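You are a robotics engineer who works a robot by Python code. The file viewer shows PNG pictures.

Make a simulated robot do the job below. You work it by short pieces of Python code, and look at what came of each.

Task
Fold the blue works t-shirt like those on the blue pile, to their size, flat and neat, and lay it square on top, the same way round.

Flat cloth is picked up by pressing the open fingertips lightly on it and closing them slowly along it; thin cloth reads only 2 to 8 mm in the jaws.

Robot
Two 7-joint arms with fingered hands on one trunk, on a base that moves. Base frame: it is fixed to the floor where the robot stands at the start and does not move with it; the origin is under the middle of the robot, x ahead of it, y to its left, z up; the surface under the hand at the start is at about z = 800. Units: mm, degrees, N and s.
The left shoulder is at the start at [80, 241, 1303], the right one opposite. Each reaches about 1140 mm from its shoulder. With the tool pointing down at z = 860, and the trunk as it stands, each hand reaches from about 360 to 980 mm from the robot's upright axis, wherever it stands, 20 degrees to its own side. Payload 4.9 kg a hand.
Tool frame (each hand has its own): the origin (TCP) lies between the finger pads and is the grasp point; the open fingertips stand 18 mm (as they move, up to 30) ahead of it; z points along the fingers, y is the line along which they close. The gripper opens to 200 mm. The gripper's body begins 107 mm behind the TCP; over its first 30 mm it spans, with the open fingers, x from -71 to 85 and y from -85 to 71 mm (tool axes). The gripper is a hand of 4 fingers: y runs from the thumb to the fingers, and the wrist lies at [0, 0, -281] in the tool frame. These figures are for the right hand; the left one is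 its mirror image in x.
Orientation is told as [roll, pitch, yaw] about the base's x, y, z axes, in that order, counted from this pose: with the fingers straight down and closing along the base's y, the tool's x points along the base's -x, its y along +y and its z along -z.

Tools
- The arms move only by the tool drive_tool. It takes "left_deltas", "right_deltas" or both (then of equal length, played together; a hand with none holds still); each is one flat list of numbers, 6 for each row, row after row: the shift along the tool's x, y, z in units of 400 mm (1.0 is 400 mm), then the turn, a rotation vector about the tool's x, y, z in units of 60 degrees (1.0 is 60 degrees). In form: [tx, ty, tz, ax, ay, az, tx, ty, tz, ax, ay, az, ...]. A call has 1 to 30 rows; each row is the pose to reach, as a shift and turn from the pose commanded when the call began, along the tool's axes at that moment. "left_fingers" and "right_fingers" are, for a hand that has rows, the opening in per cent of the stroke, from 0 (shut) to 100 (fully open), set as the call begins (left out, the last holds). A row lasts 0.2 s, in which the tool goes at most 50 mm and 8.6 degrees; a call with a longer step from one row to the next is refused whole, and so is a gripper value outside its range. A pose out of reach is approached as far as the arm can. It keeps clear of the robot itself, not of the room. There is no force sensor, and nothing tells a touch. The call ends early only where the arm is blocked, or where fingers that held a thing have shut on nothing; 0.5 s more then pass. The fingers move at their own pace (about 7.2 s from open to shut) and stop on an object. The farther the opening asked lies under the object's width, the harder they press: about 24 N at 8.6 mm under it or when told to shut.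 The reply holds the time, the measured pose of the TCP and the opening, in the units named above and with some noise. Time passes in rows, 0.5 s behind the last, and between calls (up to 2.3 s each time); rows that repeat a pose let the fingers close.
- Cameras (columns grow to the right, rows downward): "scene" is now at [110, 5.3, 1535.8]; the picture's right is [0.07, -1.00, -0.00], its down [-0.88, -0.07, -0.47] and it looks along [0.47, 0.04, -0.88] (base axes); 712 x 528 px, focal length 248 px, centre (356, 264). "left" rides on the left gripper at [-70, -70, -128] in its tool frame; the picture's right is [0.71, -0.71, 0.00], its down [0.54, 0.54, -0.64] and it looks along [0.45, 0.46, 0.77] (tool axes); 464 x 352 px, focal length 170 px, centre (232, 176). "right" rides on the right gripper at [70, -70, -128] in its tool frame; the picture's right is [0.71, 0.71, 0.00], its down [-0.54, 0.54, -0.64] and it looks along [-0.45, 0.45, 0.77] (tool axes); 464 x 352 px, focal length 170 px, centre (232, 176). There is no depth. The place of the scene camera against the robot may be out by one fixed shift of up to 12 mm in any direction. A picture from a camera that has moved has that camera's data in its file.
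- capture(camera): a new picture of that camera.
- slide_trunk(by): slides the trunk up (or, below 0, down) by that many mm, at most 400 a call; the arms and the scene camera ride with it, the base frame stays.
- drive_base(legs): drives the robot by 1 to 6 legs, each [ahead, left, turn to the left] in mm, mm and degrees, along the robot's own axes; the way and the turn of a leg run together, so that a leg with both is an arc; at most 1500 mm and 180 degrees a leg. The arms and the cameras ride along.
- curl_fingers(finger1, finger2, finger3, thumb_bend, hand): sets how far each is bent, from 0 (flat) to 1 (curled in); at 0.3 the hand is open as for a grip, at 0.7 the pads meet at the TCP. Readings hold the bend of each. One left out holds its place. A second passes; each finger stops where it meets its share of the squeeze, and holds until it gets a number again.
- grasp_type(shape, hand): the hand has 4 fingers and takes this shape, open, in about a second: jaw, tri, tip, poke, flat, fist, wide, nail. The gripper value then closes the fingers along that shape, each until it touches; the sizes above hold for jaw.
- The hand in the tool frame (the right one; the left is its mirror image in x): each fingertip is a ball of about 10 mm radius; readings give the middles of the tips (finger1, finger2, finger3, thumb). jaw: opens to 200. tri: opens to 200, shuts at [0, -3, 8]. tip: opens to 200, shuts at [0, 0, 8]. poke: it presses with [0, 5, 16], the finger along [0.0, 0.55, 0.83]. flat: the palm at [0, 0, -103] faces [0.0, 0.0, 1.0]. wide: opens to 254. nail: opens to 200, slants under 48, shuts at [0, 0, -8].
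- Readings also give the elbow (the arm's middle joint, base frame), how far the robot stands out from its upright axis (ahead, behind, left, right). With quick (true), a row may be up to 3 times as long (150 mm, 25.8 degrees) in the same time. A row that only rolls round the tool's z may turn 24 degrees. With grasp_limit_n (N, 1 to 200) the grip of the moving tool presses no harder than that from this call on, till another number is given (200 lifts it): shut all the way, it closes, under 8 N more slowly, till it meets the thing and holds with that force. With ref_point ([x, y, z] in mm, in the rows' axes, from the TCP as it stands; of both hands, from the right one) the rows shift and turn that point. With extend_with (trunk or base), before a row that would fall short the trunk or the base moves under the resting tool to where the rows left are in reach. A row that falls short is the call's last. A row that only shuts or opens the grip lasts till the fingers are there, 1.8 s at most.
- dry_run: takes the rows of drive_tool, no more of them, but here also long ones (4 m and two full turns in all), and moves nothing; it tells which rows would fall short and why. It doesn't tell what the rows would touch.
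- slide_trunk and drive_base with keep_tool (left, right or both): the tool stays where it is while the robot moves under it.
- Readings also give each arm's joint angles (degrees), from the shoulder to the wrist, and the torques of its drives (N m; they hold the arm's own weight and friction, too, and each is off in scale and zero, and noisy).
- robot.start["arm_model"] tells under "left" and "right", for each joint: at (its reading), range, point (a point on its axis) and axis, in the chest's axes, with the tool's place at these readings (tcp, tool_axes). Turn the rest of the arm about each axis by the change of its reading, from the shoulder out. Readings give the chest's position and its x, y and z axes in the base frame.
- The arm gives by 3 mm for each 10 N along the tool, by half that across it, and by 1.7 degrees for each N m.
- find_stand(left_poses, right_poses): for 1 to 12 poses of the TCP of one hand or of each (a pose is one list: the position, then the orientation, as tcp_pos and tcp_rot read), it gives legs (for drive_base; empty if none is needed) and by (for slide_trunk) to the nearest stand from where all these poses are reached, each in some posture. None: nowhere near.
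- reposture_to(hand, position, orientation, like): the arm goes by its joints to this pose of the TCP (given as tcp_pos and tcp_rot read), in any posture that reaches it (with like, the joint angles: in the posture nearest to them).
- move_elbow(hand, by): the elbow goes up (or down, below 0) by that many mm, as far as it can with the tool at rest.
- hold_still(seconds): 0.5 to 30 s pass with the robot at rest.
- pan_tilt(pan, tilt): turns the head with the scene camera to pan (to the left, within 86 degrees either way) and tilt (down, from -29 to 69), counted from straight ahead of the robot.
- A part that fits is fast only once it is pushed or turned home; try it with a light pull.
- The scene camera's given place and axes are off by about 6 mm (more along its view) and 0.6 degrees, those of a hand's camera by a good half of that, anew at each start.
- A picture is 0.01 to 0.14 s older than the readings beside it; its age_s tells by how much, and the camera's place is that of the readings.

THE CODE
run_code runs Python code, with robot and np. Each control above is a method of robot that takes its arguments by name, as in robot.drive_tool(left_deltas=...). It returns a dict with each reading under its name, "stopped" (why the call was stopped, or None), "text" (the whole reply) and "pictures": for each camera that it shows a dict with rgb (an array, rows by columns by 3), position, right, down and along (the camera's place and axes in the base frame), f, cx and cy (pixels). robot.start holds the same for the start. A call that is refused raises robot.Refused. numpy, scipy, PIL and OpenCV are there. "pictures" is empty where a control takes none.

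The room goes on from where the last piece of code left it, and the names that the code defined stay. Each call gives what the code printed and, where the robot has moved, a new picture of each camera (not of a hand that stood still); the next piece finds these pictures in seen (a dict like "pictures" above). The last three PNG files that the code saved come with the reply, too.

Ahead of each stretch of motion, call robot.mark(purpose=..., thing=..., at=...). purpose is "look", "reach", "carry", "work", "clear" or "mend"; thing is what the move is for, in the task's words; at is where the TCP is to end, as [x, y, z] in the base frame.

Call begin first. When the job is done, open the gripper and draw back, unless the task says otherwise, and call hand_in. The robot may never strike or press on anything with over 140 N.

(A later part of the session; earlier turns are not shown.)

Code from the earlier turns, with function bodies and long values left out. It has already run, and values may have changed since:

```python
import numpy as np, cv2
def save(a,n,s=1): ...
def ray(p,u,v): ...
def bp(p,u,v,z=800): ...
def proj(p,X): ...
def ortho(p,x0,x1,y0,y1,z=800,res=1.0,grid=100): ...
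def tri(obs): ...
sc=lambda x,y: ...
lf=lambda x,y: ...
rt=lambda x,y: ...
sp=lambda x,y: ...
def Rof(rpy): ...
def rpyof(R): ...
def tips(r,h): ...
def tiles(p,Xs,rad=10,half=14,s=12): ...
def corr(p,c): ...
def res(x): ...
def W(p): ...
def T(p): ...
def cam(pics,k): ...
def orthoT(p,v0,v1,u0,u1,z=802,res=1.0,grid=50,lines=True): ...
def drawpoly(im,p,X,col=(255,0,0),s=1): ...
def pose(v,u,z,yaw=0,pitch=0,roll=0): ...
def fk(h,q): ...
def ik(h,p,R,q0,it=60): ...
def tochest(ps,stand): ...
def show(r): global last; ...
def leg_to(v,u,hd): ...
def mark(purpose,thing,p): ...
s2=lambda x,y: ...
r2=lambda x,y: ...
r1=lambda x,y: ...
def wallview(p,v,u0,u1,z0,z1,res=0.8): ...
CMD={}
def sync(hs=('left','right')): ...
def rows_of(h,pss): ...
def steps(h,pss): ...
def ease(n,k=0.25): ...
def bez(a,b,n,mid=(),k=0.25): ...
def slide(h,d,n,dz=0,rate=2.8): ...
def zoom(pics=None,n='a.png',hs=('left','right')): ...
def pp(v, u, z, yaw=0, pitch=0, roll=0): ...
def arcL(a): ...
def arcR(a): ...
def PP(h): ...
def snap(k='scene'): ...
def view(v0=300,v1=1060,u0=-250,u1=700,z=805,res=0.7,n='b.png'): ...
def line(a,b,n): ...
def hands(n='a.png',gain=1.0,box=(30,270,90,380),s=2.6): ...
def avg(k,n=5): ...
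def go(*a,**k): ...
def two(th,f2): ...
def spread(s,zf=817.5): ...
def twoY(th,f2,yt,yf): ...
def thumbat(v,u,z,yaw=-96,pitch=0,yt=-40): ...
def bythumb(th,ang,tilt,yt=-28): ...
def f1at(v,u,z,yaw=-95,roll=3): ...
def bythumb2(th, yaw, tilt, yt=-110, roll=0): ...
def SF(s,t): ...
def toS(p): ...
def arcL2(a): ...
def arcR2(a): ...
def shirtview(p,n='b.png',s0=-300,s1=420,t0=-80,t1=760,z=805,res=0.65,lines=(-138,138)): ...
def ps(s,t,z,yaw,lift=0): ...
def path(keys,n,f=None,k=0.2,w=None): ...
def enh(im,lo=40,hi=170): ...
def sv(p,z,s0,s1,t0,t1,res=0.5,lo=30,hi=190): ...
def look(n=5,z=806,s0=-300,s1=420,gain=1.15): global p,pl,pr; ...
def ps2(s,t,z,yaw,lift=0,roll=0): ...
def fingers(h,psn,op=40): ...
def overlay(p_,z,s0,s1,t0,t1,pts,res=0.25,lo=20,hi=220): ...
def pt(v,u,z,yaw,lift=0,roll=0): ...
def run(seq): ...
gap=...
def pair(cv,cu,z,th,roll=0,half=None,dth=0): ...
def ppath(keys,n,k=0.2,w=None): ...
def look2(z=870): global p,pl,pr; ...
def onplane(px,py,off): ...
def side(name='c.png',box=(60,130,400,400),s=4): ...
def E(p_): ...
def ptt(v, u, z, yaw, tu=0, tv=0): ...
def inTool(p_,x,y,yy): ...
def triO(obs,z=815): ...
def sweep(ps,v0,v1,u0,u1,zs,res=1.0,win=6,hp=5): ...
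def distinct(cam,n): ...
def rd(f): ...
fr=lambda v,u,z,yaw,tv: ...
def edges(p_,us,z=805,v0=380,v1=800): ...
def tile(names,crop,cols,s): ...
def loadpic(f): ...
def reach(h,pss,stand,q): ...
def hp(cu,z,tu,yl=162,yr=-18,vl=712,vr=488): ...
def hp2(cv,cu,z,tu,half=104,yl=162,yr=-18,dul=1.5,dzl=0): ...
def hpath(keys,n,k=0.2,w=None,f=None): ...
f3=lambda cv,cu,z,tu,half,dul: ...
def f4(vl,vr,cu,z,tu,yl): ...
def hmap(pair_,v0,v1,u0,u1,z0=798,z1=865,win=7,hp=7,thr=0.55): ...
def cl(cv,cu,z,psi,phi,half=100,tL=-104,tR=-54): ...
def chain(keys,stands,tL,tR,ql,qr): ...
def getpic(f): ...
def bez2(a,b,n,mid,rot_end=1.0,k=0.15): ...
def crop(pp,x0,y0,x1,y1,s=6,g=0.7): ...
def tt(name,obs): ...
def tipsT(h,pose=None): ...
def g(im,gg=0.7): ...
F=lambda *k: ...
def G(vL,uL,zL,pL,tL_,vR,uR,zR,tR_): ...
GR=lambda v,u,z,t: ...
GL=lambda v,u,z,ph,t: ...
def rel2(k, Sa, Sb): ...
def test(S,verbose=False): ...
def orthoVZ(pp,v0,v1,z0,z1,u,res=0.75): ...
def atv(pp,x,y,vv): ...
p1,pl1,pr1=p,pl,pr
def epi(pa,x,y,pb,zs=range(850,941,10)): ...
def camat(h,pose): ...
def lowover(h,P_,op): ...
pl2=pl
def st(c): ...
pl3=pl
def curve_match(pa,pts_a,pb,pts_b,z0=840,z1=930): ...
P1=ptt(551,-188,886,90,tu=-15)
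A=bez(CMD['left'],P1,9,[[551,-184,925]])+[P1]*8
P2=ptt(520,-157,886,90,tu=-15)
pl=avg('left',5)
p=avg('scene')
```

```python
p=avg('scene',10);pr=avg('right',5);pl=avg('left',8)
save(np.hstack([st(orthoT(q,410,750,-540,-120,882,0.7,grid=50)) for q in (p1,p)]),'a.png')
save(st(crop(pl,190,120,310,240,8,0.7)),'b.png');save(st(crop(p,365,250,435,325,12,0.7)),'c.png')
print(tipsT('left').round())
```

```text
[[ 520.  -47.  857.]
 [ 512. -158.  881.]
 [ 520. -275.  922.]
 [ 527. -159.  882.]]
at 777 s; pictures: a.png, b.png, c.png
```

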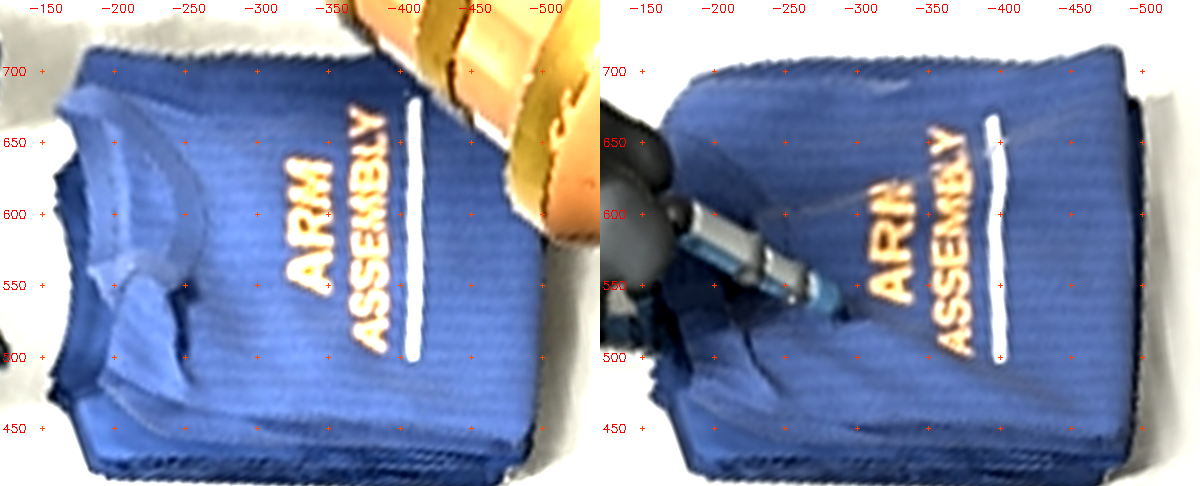

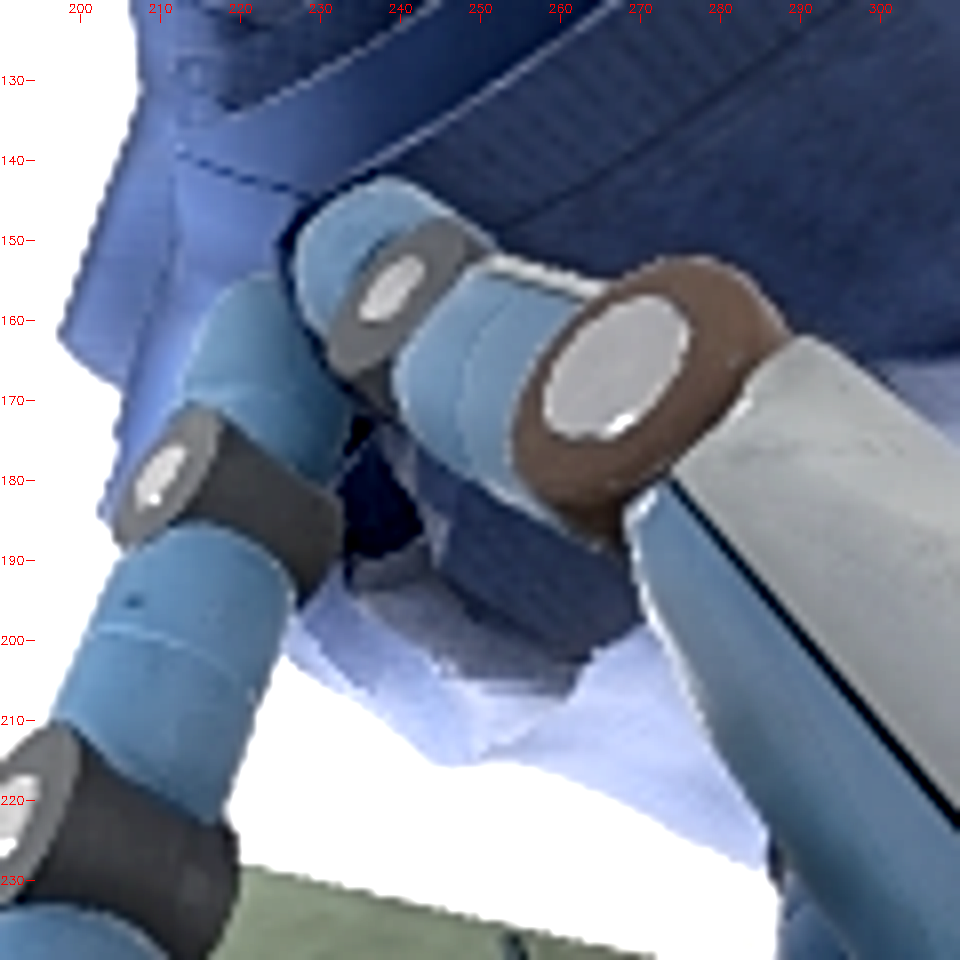

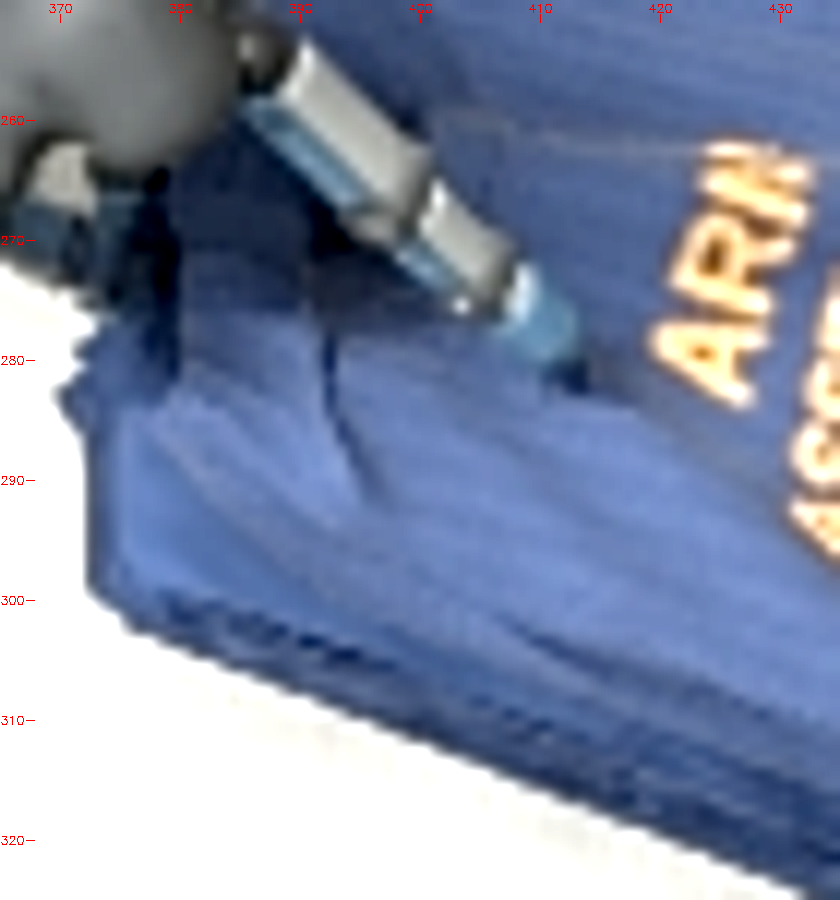

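```python
show(robot.grasp_type(shape='jaw',hand='right'))
PR=pt(570,-400,905,45)
B=bez2(CMD['right'],PR,18,[[600,-430,1000]],0.85)
print(steps('right',B),min(gap(CMD['left'],b,140) for b in B))
mark('mend','blue works t-shirt',[570,-400,882])
r=go(None,B,rf=140)
pr=avg('right',5);p=avg('scene')
print(tipsT('right').round())
save(g(pr['rgb']),'a.png',2.5)
```

```text
t 777.9 stopped None base [  26. -273.] 16.8 chest z 1418.7
  left [ 520.6 -155.   893.4] [-0.1 15.  90. ] w 0.0 q [31, 77, -115, 113, 73, -59, -111]
  right [ 640.8 -569.1 1048.1] [ 0.   0.1 -5.2] w 190.8 q [83, 100, -109, 124, 87, -69, -28]
(np.float64(14.8), np.float64(3.8)) 56.0
t 782.0 stopped None base [  26. -273.] 16.8 chest z 1420.2
  left [ 520.6 -154.9  893.4] [-0.2 15.1 90. ] w 0.0 q [31, 77, -115, 113, 73, -59, -111]
  right [ 570.6 -398.9  912.2] [ 0.2  0.1 44.9] w 139.2 q [61, 88, -123, 127, 67, -66, -47]
   left err [ 0.6  0.  -0.3] tips [-0.4, 8.5, 13.4] [0.7, -6.8, 11.9] tau [-0.26, 26.82, 16.09, 8.39, 0.12, 0.09, -0.45]
   right err [ 0.6  1.1 -0.8] tips [0.0, 78.0, 8.0] [0.1, -79.8, 8.7] tau [1.29, 24.04, 12.71, 2.62, -0.1, -0.02, -0.1]
[[ 514. -456.  904.]
 [ 515. -345.  905.]
 [ 626. -344.  905.]
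 [ 626. -456.  904.]]
at 782 s; pictures: scene, right, a.png
```

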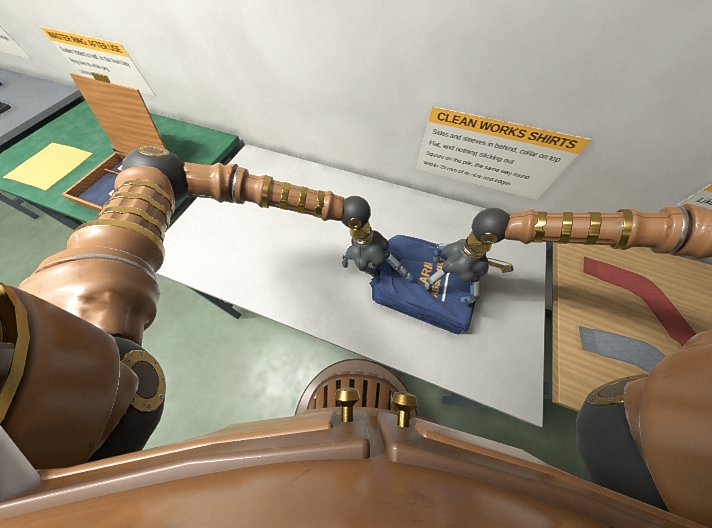

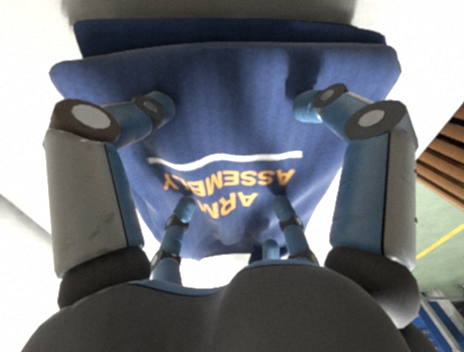

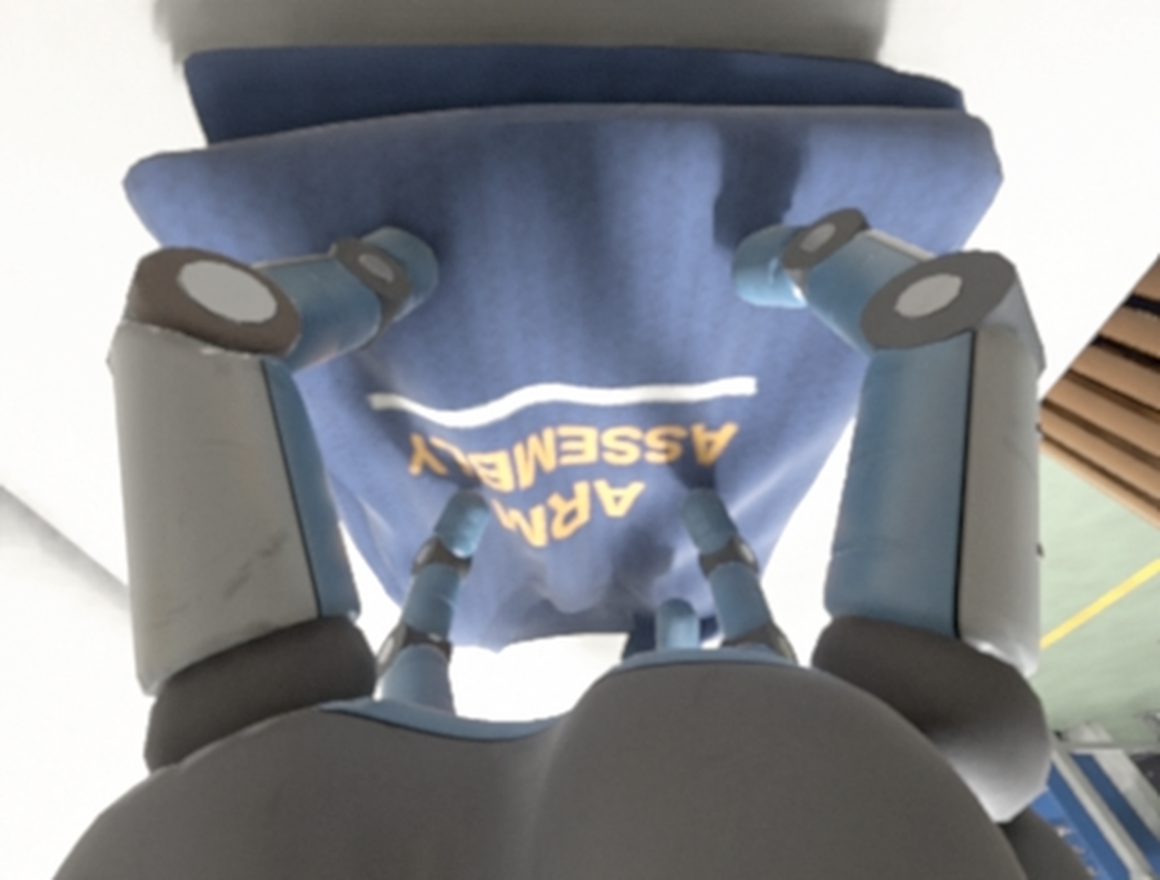

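```python
print(T(pr['position']).round())
for nm,x,y,z in (('pk far corner',50,72,880),('pk far',80,60,880),('pk mid',230,42,880),('pk near',385,45,875),('pk near corner',400,70,875),('pile far',75,22,840),('pile mid',230,18,840),('pile near',383,37,845)):
    print(nm,T(bp(pr,x,y,z)).round(),T(bp(pr,x,y,z-15)).round())
hmap([p,pr],440,720,-500,-290,z0=845,z1=915)
```

```text
[ 572. -499. 1039.]
pk far corner [ 718. -477.  880.] [ 732. -475.  865.]
pk far [ 689. -485.  880.] [ 700. -484.  865.]
pk mid [ 573. -495.  880.] [ 573. -495.  865.]
pk near [ 455. -492.  875.] [ 444. -491.  860.]
pk near corner [ 433. -475.  875.] [ 420. -473.  860.]
pile far [ 707. -509.  840.] [ 717. -510.  825.]
pile mid [ 573. -510.  840.] [ 573. -511.  825.]
pile near [ 438. -496.  845.] [ 428. -496.  830.]
    -300 -310 -320 -330 -340 -350 -360 -370 -380 -390 -400 -410 -420 -430 -440 -450 -460 -470 -480 -490
710   .   .   .   .   .   .   .   .   .   .   .   .   .   .   .  45   .   .   .   .
700   .   .   .   .   .   .   .   .   .   .   .   .   .   .   .   .   .   .   .   .
690   .  78  78   .   .   .   .   .   .   .   .   .   .   .   .   .   .   .   .   .
680  85  82  83   .   .   .   .   .   .   .   .   .   .   .   .   .   .   .   .   .
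670   .   .   .   .   .   .   .  77  75   .   .   .   .   .   .   .   .   .   .   .
660   .   .   .   .   .   .   .  85   .   .   .   .   .   .   .   .   .   .   .   .
650   .   .   .   .   .   .  85  87   .   .   .   .   .   .   .   .   .   .   .   .
640   .   .  64   .   .   .  87  88  65   .   .   .   .   .   .   .   .   .   .   .
630   .  72  75   .   .  57  89  89  64  98  99 101   .   .   .   .   .   .   .   .
620   .  61  62   .  60  58  56  91  65   .   .   .   .   .   .   .   .   .   .   .
610   .  61  60  97   .   .   .  92   .   .   .   .   .   .   .   .   .   .   .   .
600  97  97  97  97  97  98   .   .   .   .   .   .  84   . 109   .   .   .   .   .
590  97  98  96   .   .   .   .   .   .  82  82  82  82   . 112   .   .   .   .   .
580   .   .   .  83   .   .   .   .   .  82  82  82  83  84   .   .   .   .   .   .
570   .   .  83  80   .   .   .   .  57  84  85  85  85  85  86  66  66  67   .   .
560  78  78  78  78   .   .   .   .  84  85  86  86  86  87  67  68  69   .   . 109
550  78  78  78  78   .   .   .  82  84  85  86  86  86   .  67   .   .   . 114 112
540  78  78  79  79   .   .  82  83  84  85  85  86  86   .   .   .   .  85 114   .
530  80  79   .   .   .  82  82  83  84  85  86  86  86  86   .   .   .   .   .   .
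520  93   .   .   .  89  82  82  82  83  85  85  85  85   . 110   .   .   .   .   .
510  93   .   .   .   .  93  84  84  83  84  84  84  84   . 111 112   .   .   .   .
500   .   .   .   .   .   .  85  84  84  83  83  83  83   .   .   .   .   .   .  77
490   .   .   .   .   .  60   .  84  84  83  83  83   .   .   .   .   .   .  58  75
480   .   .   .   .   .   .   .   .   .   .  83   .   .   .   .   .   .   .  75  74
470   .   .   .  71  73   .   .   .   .   .   .   .   .   .   .   .   .   .  74  73
460   .   .   .  92  75  52  94  93  92  90  86   .   .   .   .   .   .   .   .   .
450 111 109 106 104 101  98  96  94  92  90  86   .   .   .   .   .   .   .   .   .
at 782 s; pictures: none, as the robot has not moved
```

```python
Pd=pt(570,-400,874,45);Pe=pt(570,-418,874,43)
B=bez(CMD['right'],Pd,7)+bez(Pd,Pe,9)
A=[CMD['left']]*11+bez(CMD['left'],ptt(521,-161,884,90,tu=-15),5)
r=go(A,B)
pr=avg('right',5);p=avg('scene');pl=avg('left',5)
save(g(pr['rgb']),'a.png',2);save(st(crop(p,360,225,500,345,7,0.7)),'b.png');save(st(crop(pl,130,0,460,260,3,0.8)),'c.png')
```

```text
t 785.8 stopped None base [  26. -273.] 16.8 chest z 1420.3
  left [ 521.5 -158.7  891.1] [-0.2 15.1 89.9] w 0.0 q [30, 77, -115, 112, 73, -59, -111]
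  right [ 570.1 -414.7  885.4] [ 0.4 -0.2 43. ] w 136.8 q [63, 86, -126, 125, 64, -64, -47]
   left err [ 0.5  0.2 -0.6] tips [-0.4, 8.5, 13.4] [0.7, -6.8, 11.9] tau [0.09, 26.43, 15.8, 8.3, 0.04, 0.14, -0.43]
   right err [0.1 3.3 3.4] tips [-1.2, 79.6, 7.8] [0.8, -77.5, 7.9] tau [2.15, 22.5, 8.5, 0.24, -0.59, -1.04, -0.13]
at 786 s; pictures: scene, right, left, a.png, b.png, c.png
```

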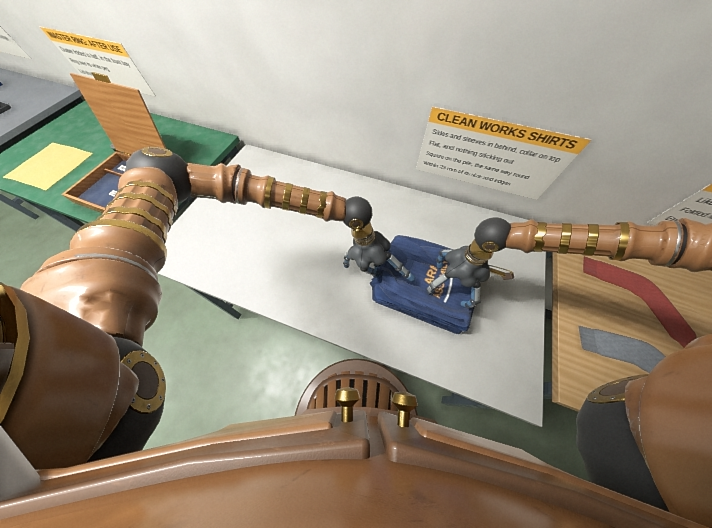

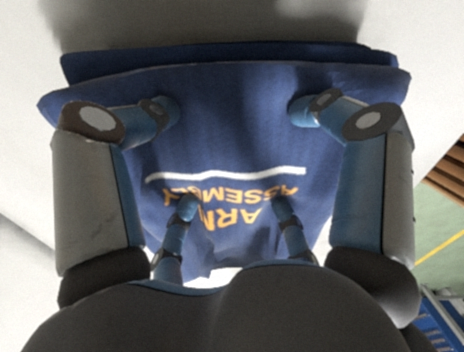

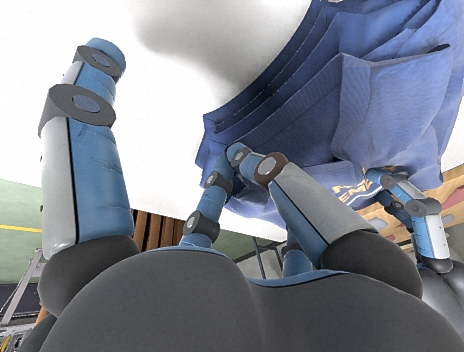

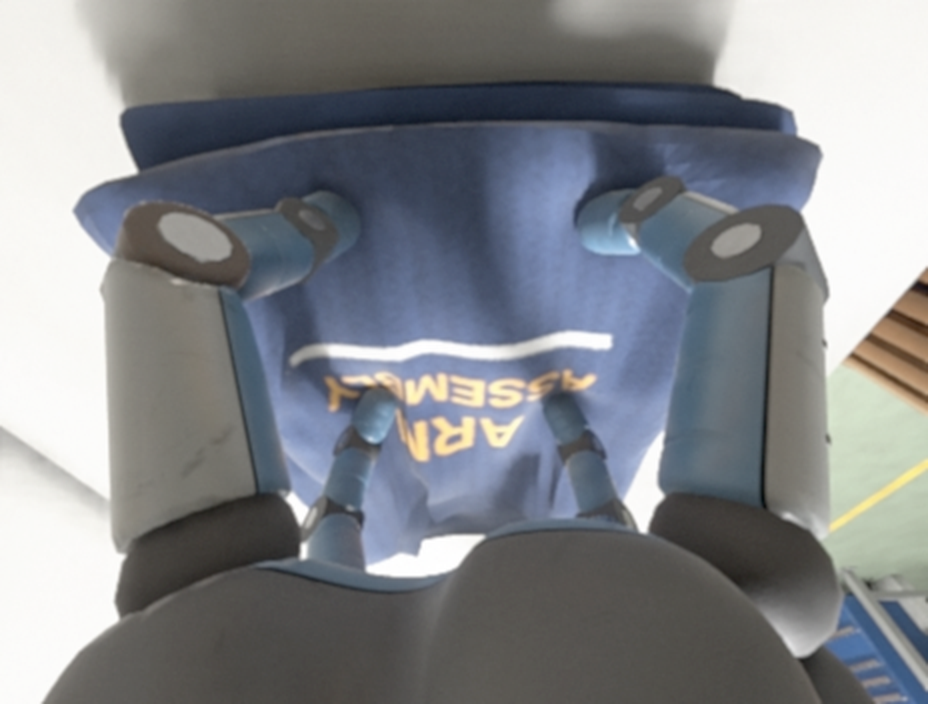

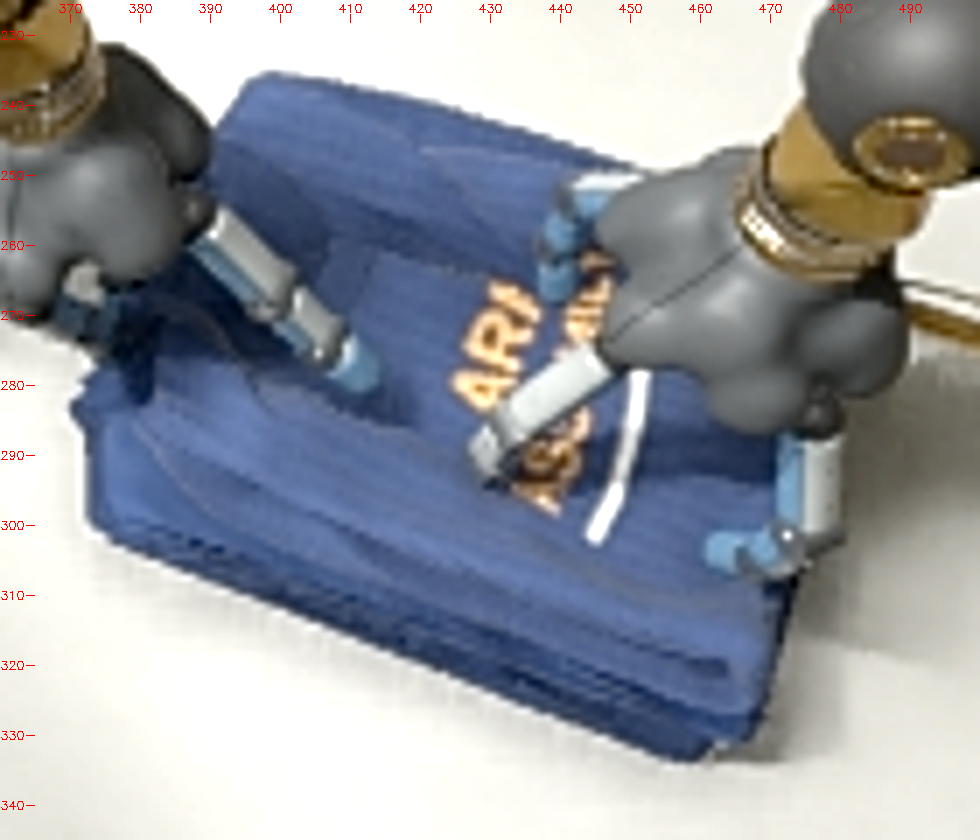

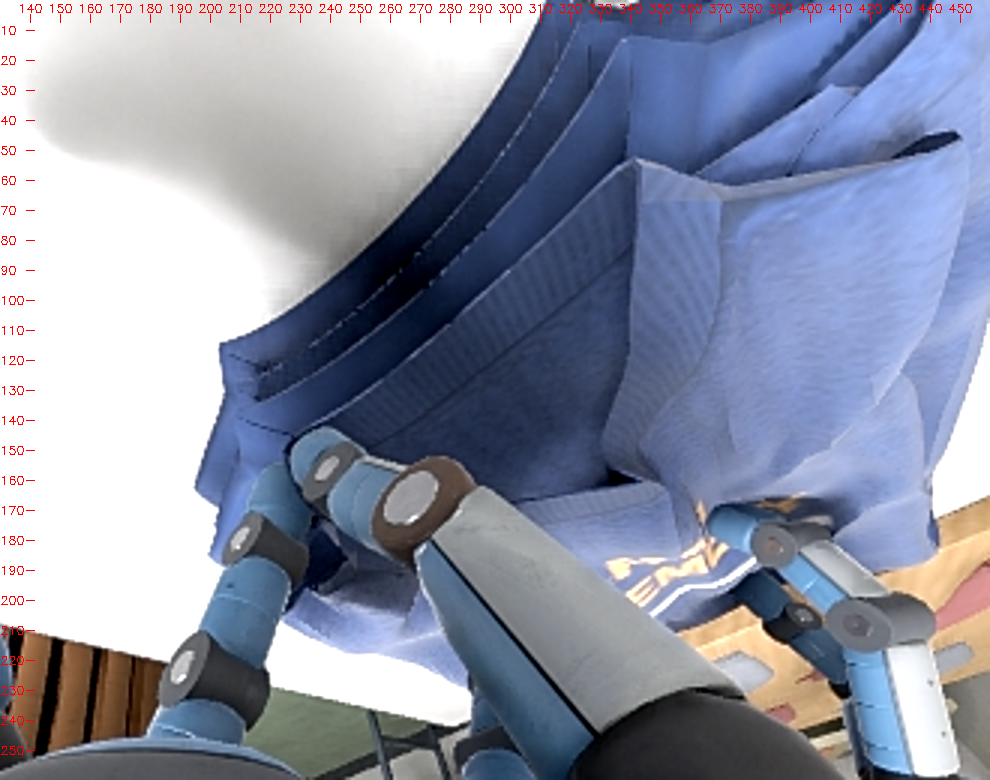

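```python
P3=ptt(521,-163,880,90,tu=-15)
A=bez(CMD['left'],P3,4)+bez(P3,ptt(545,-178,965,90,tu=-15),10,[[521,-160,925]])
B=bez(CMD['right'],pt(570,-416,877,43),4);B=B+[B[-1]]*10
r=go(A,B,lf=34)
pr=avg('right',5);p=avg('scene');pl=avg('left',8)
save(st(crop(p,360,225,500,345,7,0.7)),'b.png');save(st(crop(pl,150,0,420,240,4,0.8)),'c.png')
```

```text
t 789.8 stopped None base [  26. -273.] 16.8 chest z 1419.1
  left [ 545.1 -175.5  972.1] [-0.1 15.  90. ] w 34.0 q [28, 82, -107, 114, 80, -63, -110]
  right [ 570.1 -414.3  886.1] [ 0.3  0.1 42.8] w 131.1 q [63, 86, -125, 125, 64, -64, -47]
   left err [ 0.1  0.5 -0.6] tips [0.2, 27.6, 9.1] [-0.3, -27.0, 7.5] tau [-0.9, 27.15, 16.56, 6.56, 0.14, 0.22, -0.44]
   right err [0.1 1.7 1.1] tips [-2.0, 78.2, 6.6] [-0.5, -75.2, 7.0] tau [0.66, 23.34, 11.58, 1.16, -0.41, -0.11, -0.03]
at 790 s; pictures: scene, left, b.png, c.png
```

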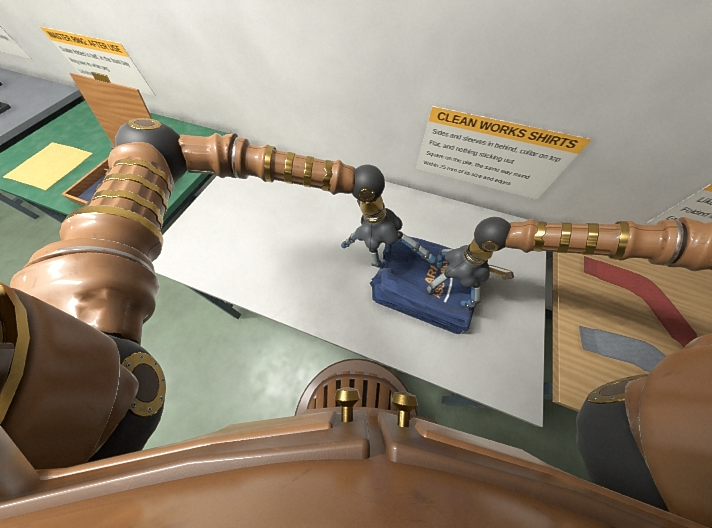

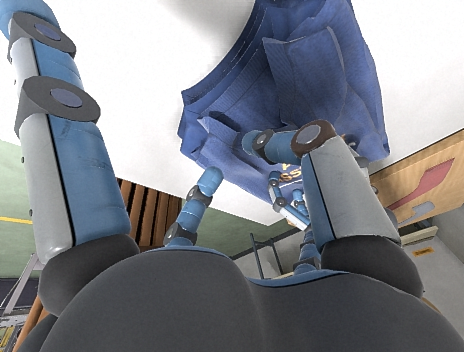

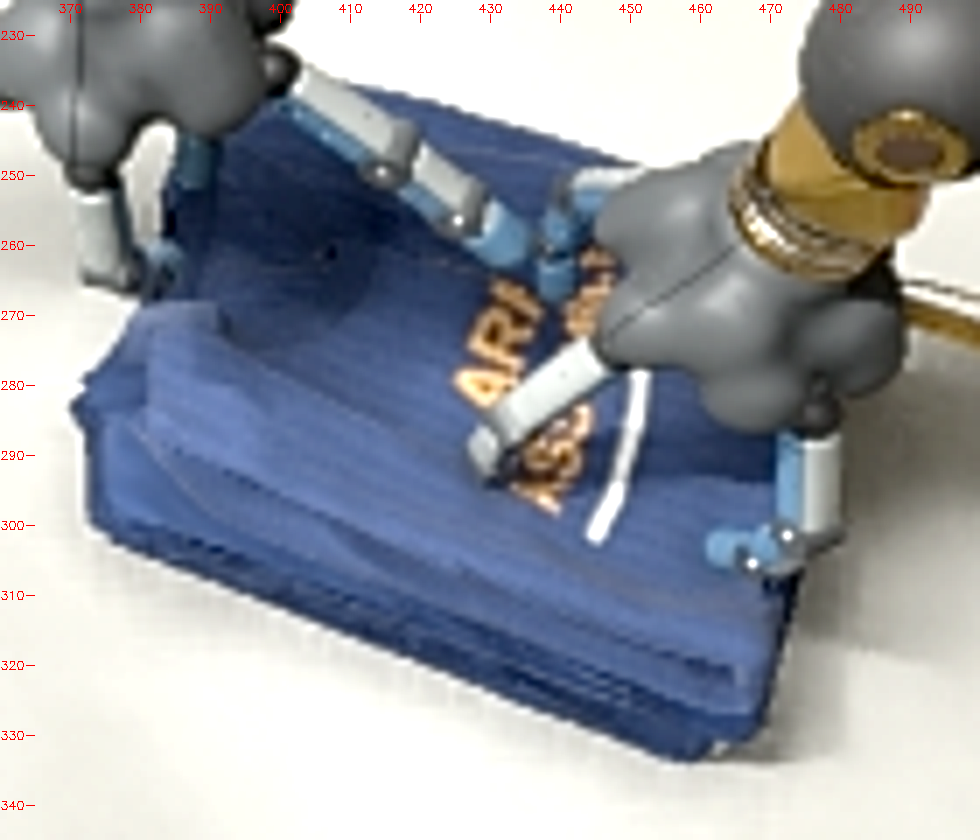

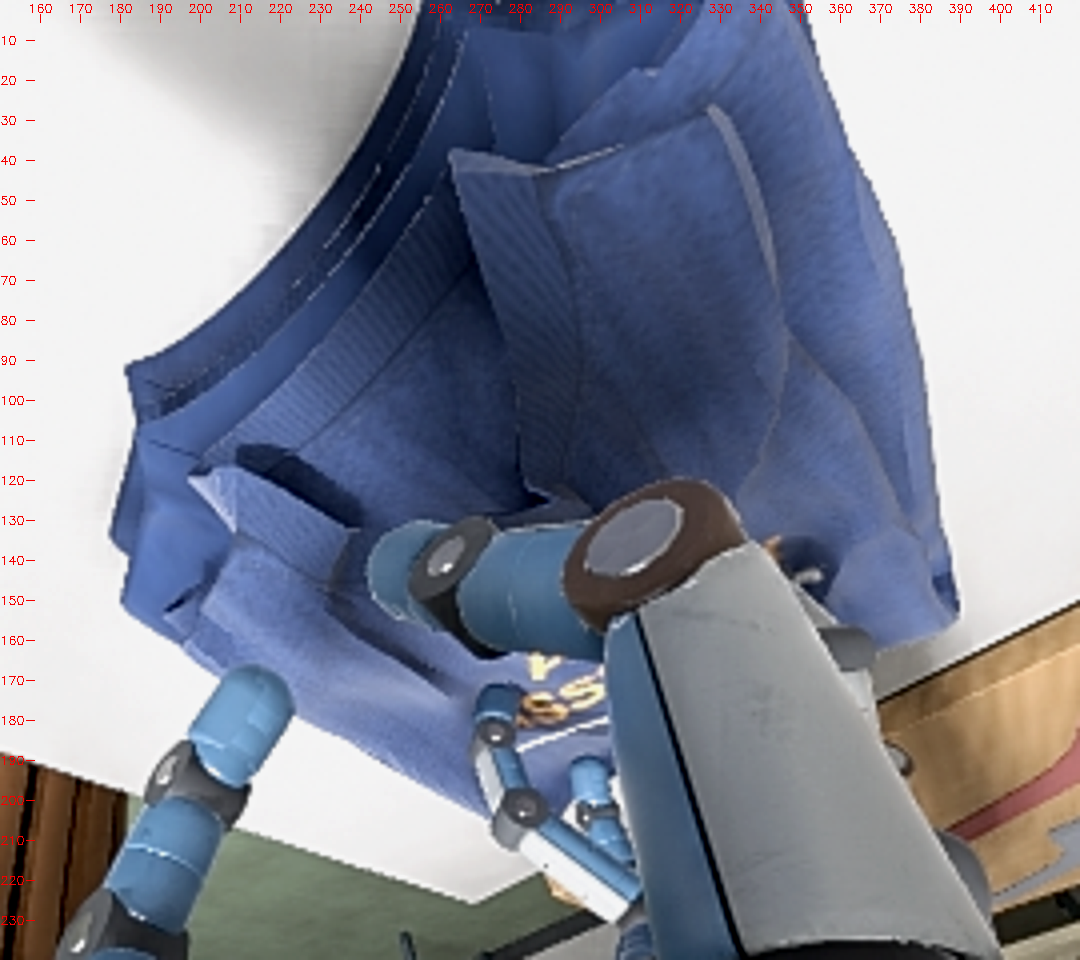

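```python
B=bez(CMD['right'],pt(572,-425,965,45),18,[[570,-415,930]])
A=bez(CMD['left'],ptt(578,-205,945,90,tu=-8),18,[[560,-190,968]])
print(min(gap(a,b,140) for a,b in zip(A,B)))
mark('mend','blue works t-shirt',[578,-215,890])
r=go(A,B,lf=142)
pr=avg('right',5);p=avg('scene');pl=avg('left',8);pl4=pl
save(g(pr['rgb']),'a.png',2);save(st(crop(p,360,225,500,345,7,0.7)),'b.png');save(st(crop(pl,130,0,420,240,4,0.8)),'c.png')
```

```text
55.0
t 793.7 stopped None base [  26. -273.] 16.8 chest z 1418.8
  left [ 578.4 -204.3  952.3] [ 0.2  7.9 90. ] w 142.1 q [18, 83, -108, 105, 80, -67, -108]
  right [ 573.2 -424.2  972.7] [-0.2  0.1 45. ] w 138.1 q [66, 94, -118, 132, 73, -67, -50]
   left err [ 0.4 -0.4 -0.6] tips [0.1, 80.4, 8.0] [0.2, -80.2, 8.2] tau [-0.73, 29.68, 17.04, 6.6, -0.06, -0.06, -0.35]
   right err [ 1.2  0.8 -0.3] tips [0.0, 78.7, 8.7] [-0.2, -80.1, 8.2] tau [0.93, 24.4, 13.32, 1.59, 0.02, 0.09, 0.02]
at 794 s; pictures: scene, right, left, a.png, b.png, c.png
```

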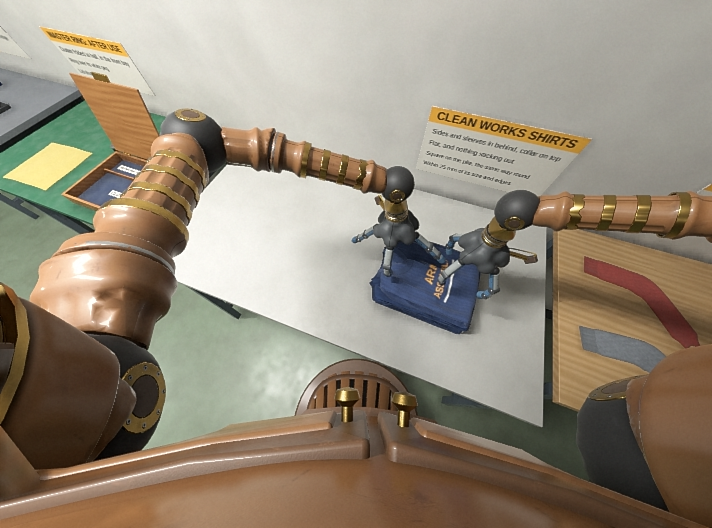

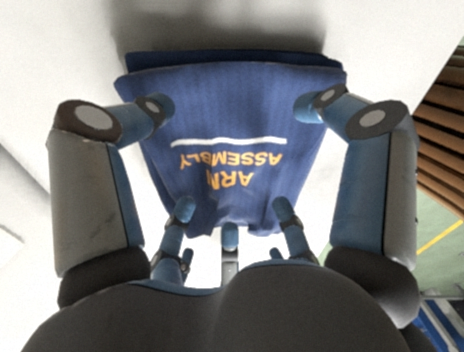

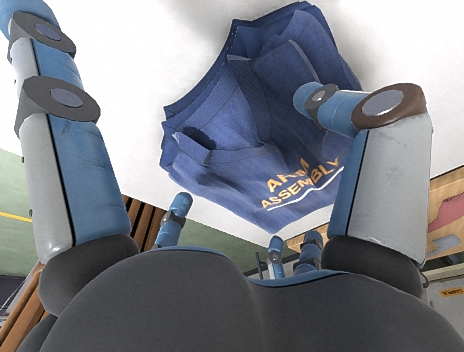

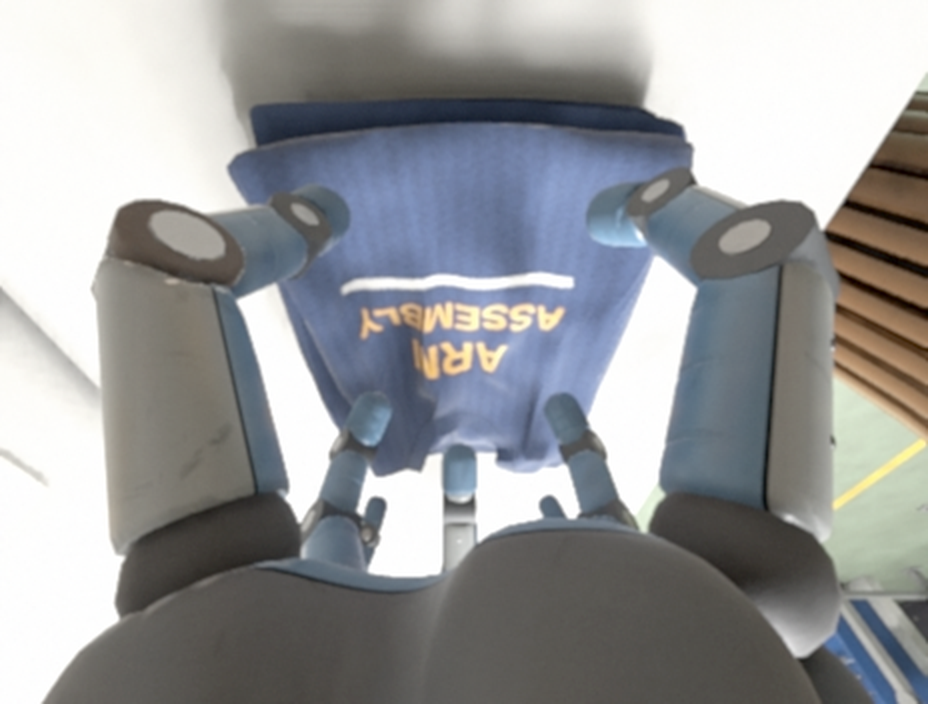

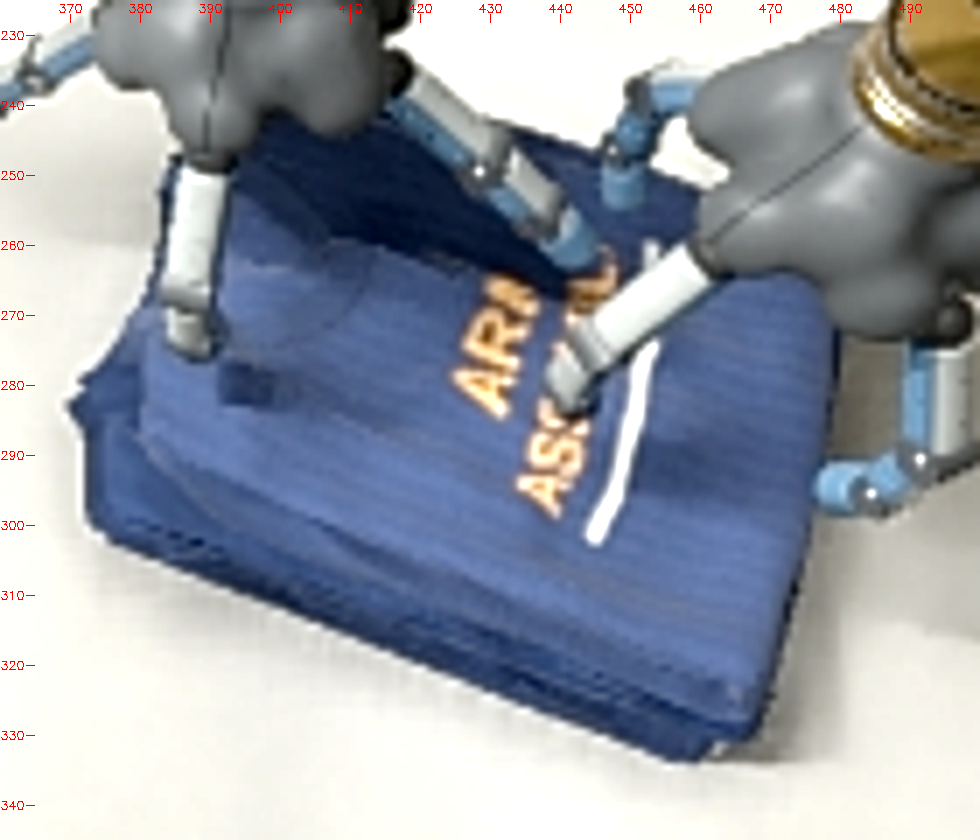

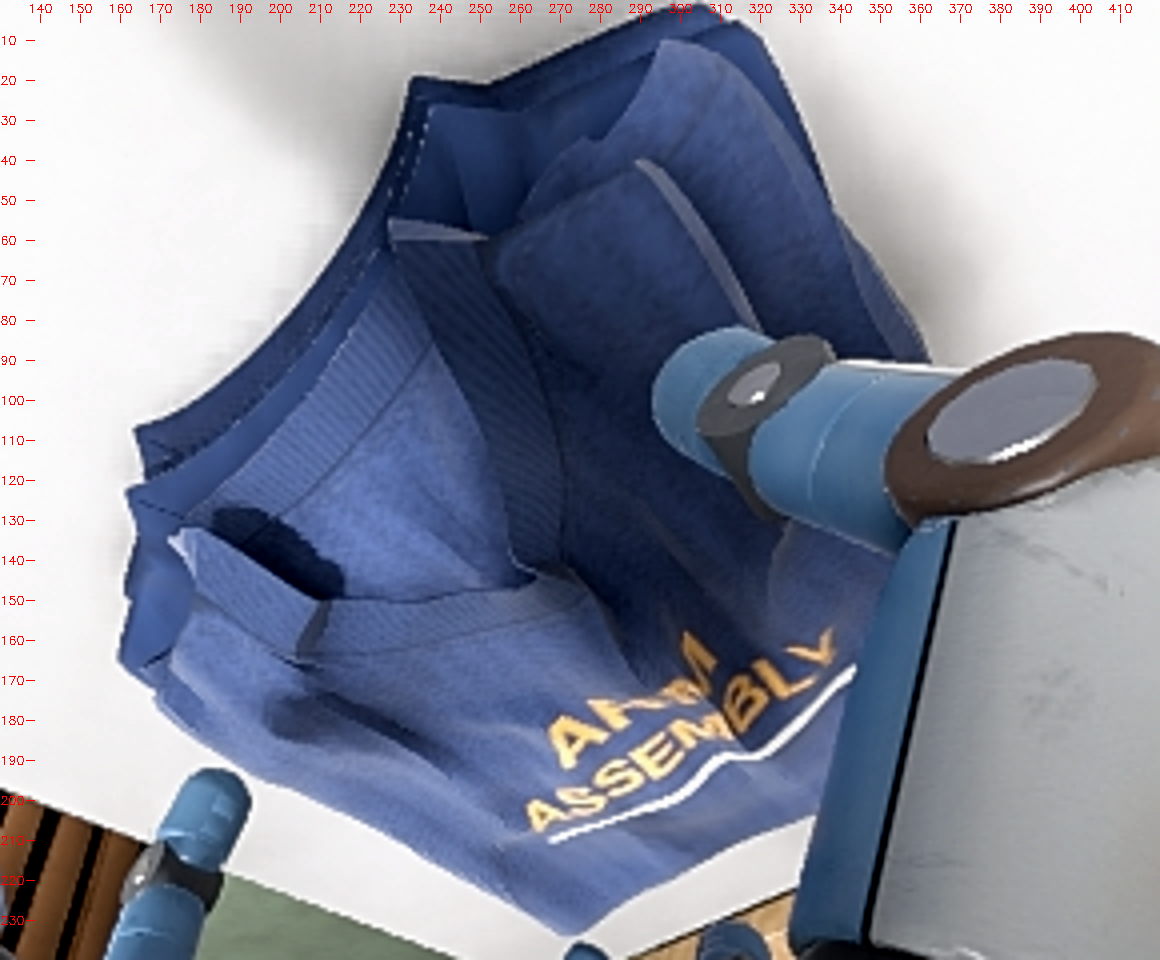

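```python
plm=seen['left'] if False else None
# previous left picture (545,-178,965) was not kept; use the scene and right cameras
tt('near tip',[(pl4,172,134),(p,380.5,268)])
tt('near corner',[(pl4,173,166),(p,381,282.5)])
for nm,(x,y) in dict(fartip=(227,55),farcorner=(289,39.5),hemfar=(295,11),nearcorner=(173,166),neartip=(172,134),pleat=(272,142)).items():
    print(nm,[(z,)+tuple(T(bp(pl4,x,y,z))[:2].round().astype(int).tolist())+tuple(proj(pr,bp(pl4,x,y,z)).round().astype(int).tolist()) for z in (870,880,890,900,910)])
save(st(crop(pr,150,170,320,260,7,0.7)),'a.png')
save(st(orthoT(pl4,420,750,-420,-120,888,0.4,grid=20)),'b.png')
```

```text
near tip [ 534. -165.  890.] [array([5.5, 2.4]), array([-1.9, -0.1])]
near corner [ 486. -189.  886.] [array([0.7, 0.2]), array([-0.3, -0. ])]
fartip [(870, 631, -155, 210, 233), (880, 632, -153, 209, 238), (890, 632, -151, 209, 242), (900, 633, -150, 208, 246), (910, 634, -148, 207, 251)]
farcorner [(870, 681, -189, 187, 225), (880, 679, -185, 187, 230), (890, 677, -182, 187, 235), (900, 676, -178, 187, 240), (910, 674, -175, 187, 245)]
hemfar [(870, 695, -175, 182, 229), (880, 692, -172, 182, 233), (890, 690, -169, 183, 238), (900, 688, -167, 183, 243), (910, 685, -164, 183, 247)]
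nearcorner [(870, 472, -194, 278, 224), (880, 481, -190, 275, 228), (890, 490, -187, 272, 233), (900, 499, -183, 268, 239), (910, 507, -179, 265, 244)]
neartip [(870, 520, -163, 256, 231), (880, 526, -161, 254, 236), (890, 533, -159, 251, 240), (900, 539, -157, 249, 245), (910, 545, -154, 246, 249)]
pleat [(870, 602, -274, 219, 200), (880, 604, -266, 218, 206), (890, 606, -258, 217, 213), (900, 609, -250, 215, 220), (910, 611, -243, 214, 227)]
at 794 s; pictures: a.png, b.png
```

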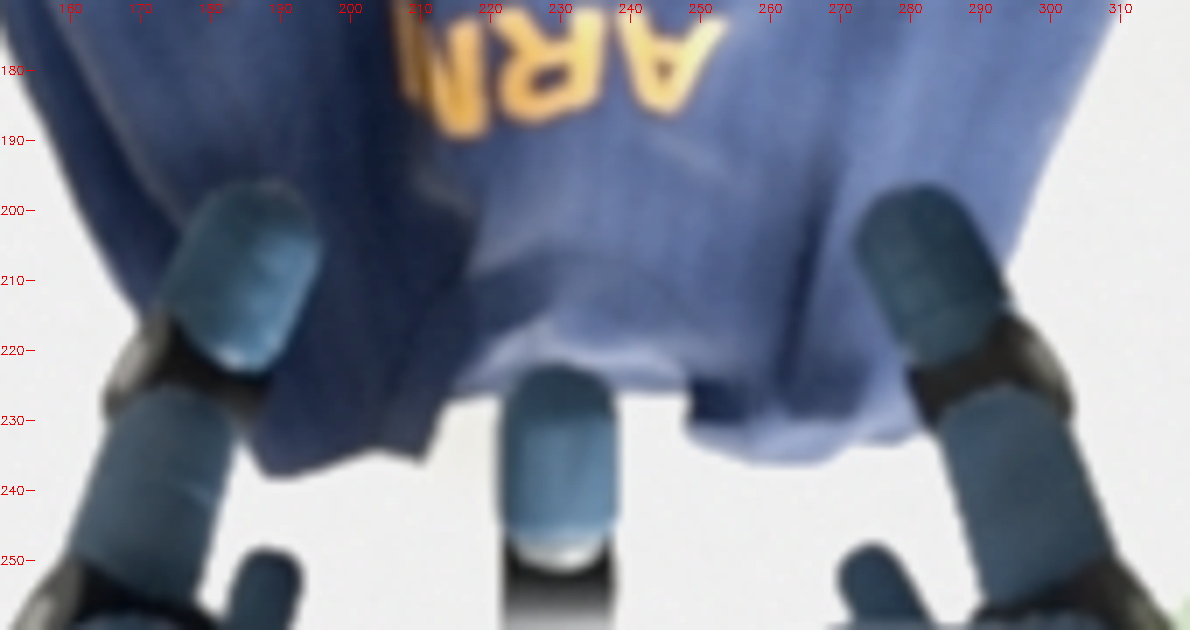

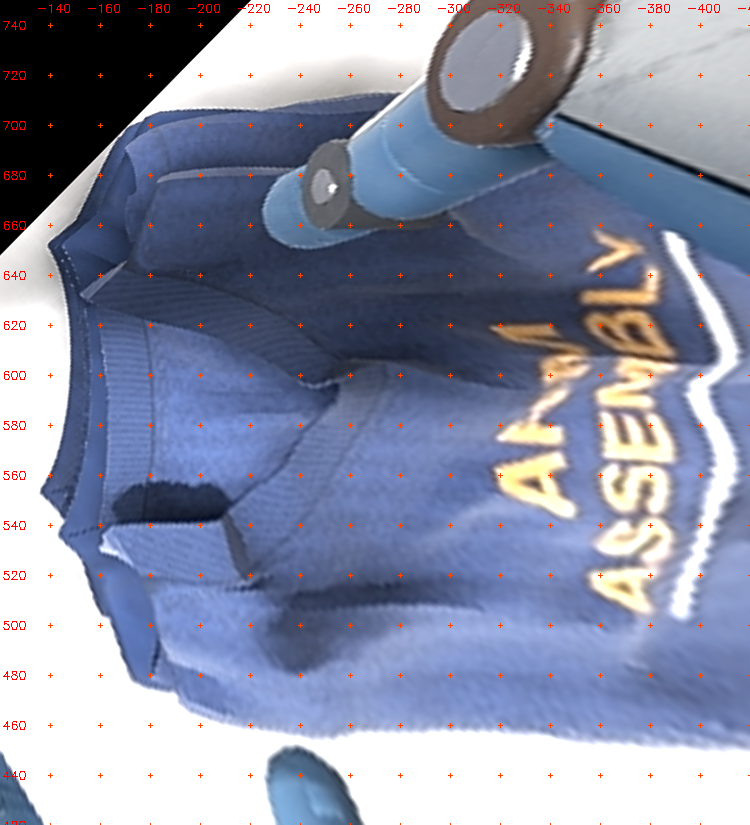

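```python
P4=ptt(579,-216,883,90,tu=-8)
r=go(bez(CMD['left'],P4,9,[[579,-213,915]]),None)
if not r['stopped']:
    r=go([P4]*9,None,lf=190)
pr=avg('right',5);p=avg('scene');pl=avg('left',8)
save(g(pr['rgb']),'a.png',2);save(st(crop(p,360,225,500,345,7,0.7)),'b.png');save(st(crop(pl,100,0,464,260,3,0.8)),'c.png')
```

```text
t 795.8 stopped None base [  26. -273.] 16.8 chest z 1418.3
  left [ 579.1 -215.2  891.1] [ 0.3  8.  90. ] w 142.2 q [16, 78, -111, 100, 76, -64, -108]
  right [ 573.  -424.1  972.8] [-0.2  0.1 45. ] w 138.1 q [66, 94, -118, 132, 73, -67, -50]
   left err [ 0.1 -0.3  0.2] tips [0.1, 80.4, 8.0] [-0.3, -81.2, 7.7] tau [-1.49, 28.9, 16.69, 6.68, 0.08, 0.01, -0.29]
   right err [ 1.   0.9 -0.2] tips [0.0, 78.7, 8.7] [-0.2, -80.1, 8.2] tau [0.66, 23.33, 13.28, 0.71, -0.17, 0.03, -0.11]
t 798.9 stopped None base [  26. -273.] 16.8 chest z 1418.3
  left [ 579.3 -215.2  890.8] [ 0.2  7.9 90. ] w 181.4 q [16, 78, -111, 100, 76, -64, -108]
  right [ 573.1 -424.1  972.8] [-0.2  0.1 45. ] w 138.1 q [66, 94, -118, 132, 73, -67, -50]
   left err [ 0.3 -0.3 -0.1] tips [-0.6, 99.5, 9.3] [0.0, -95.9, 8.5] tau [-0.6, 28.82, 16.45, 7.28, 0.04, 0.02, -0.23]
   right err [ 1.1  0.9 -0.2] tips [0.0, 78.7, 8.7] [-0.2, -80.1, 8.2] tau [-0.12, 23.26, 13.45, 1.42, -0.01, 0.06, -0.08]
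at 799 s; pictures: scene, left, a.png, b.png, c.png
```

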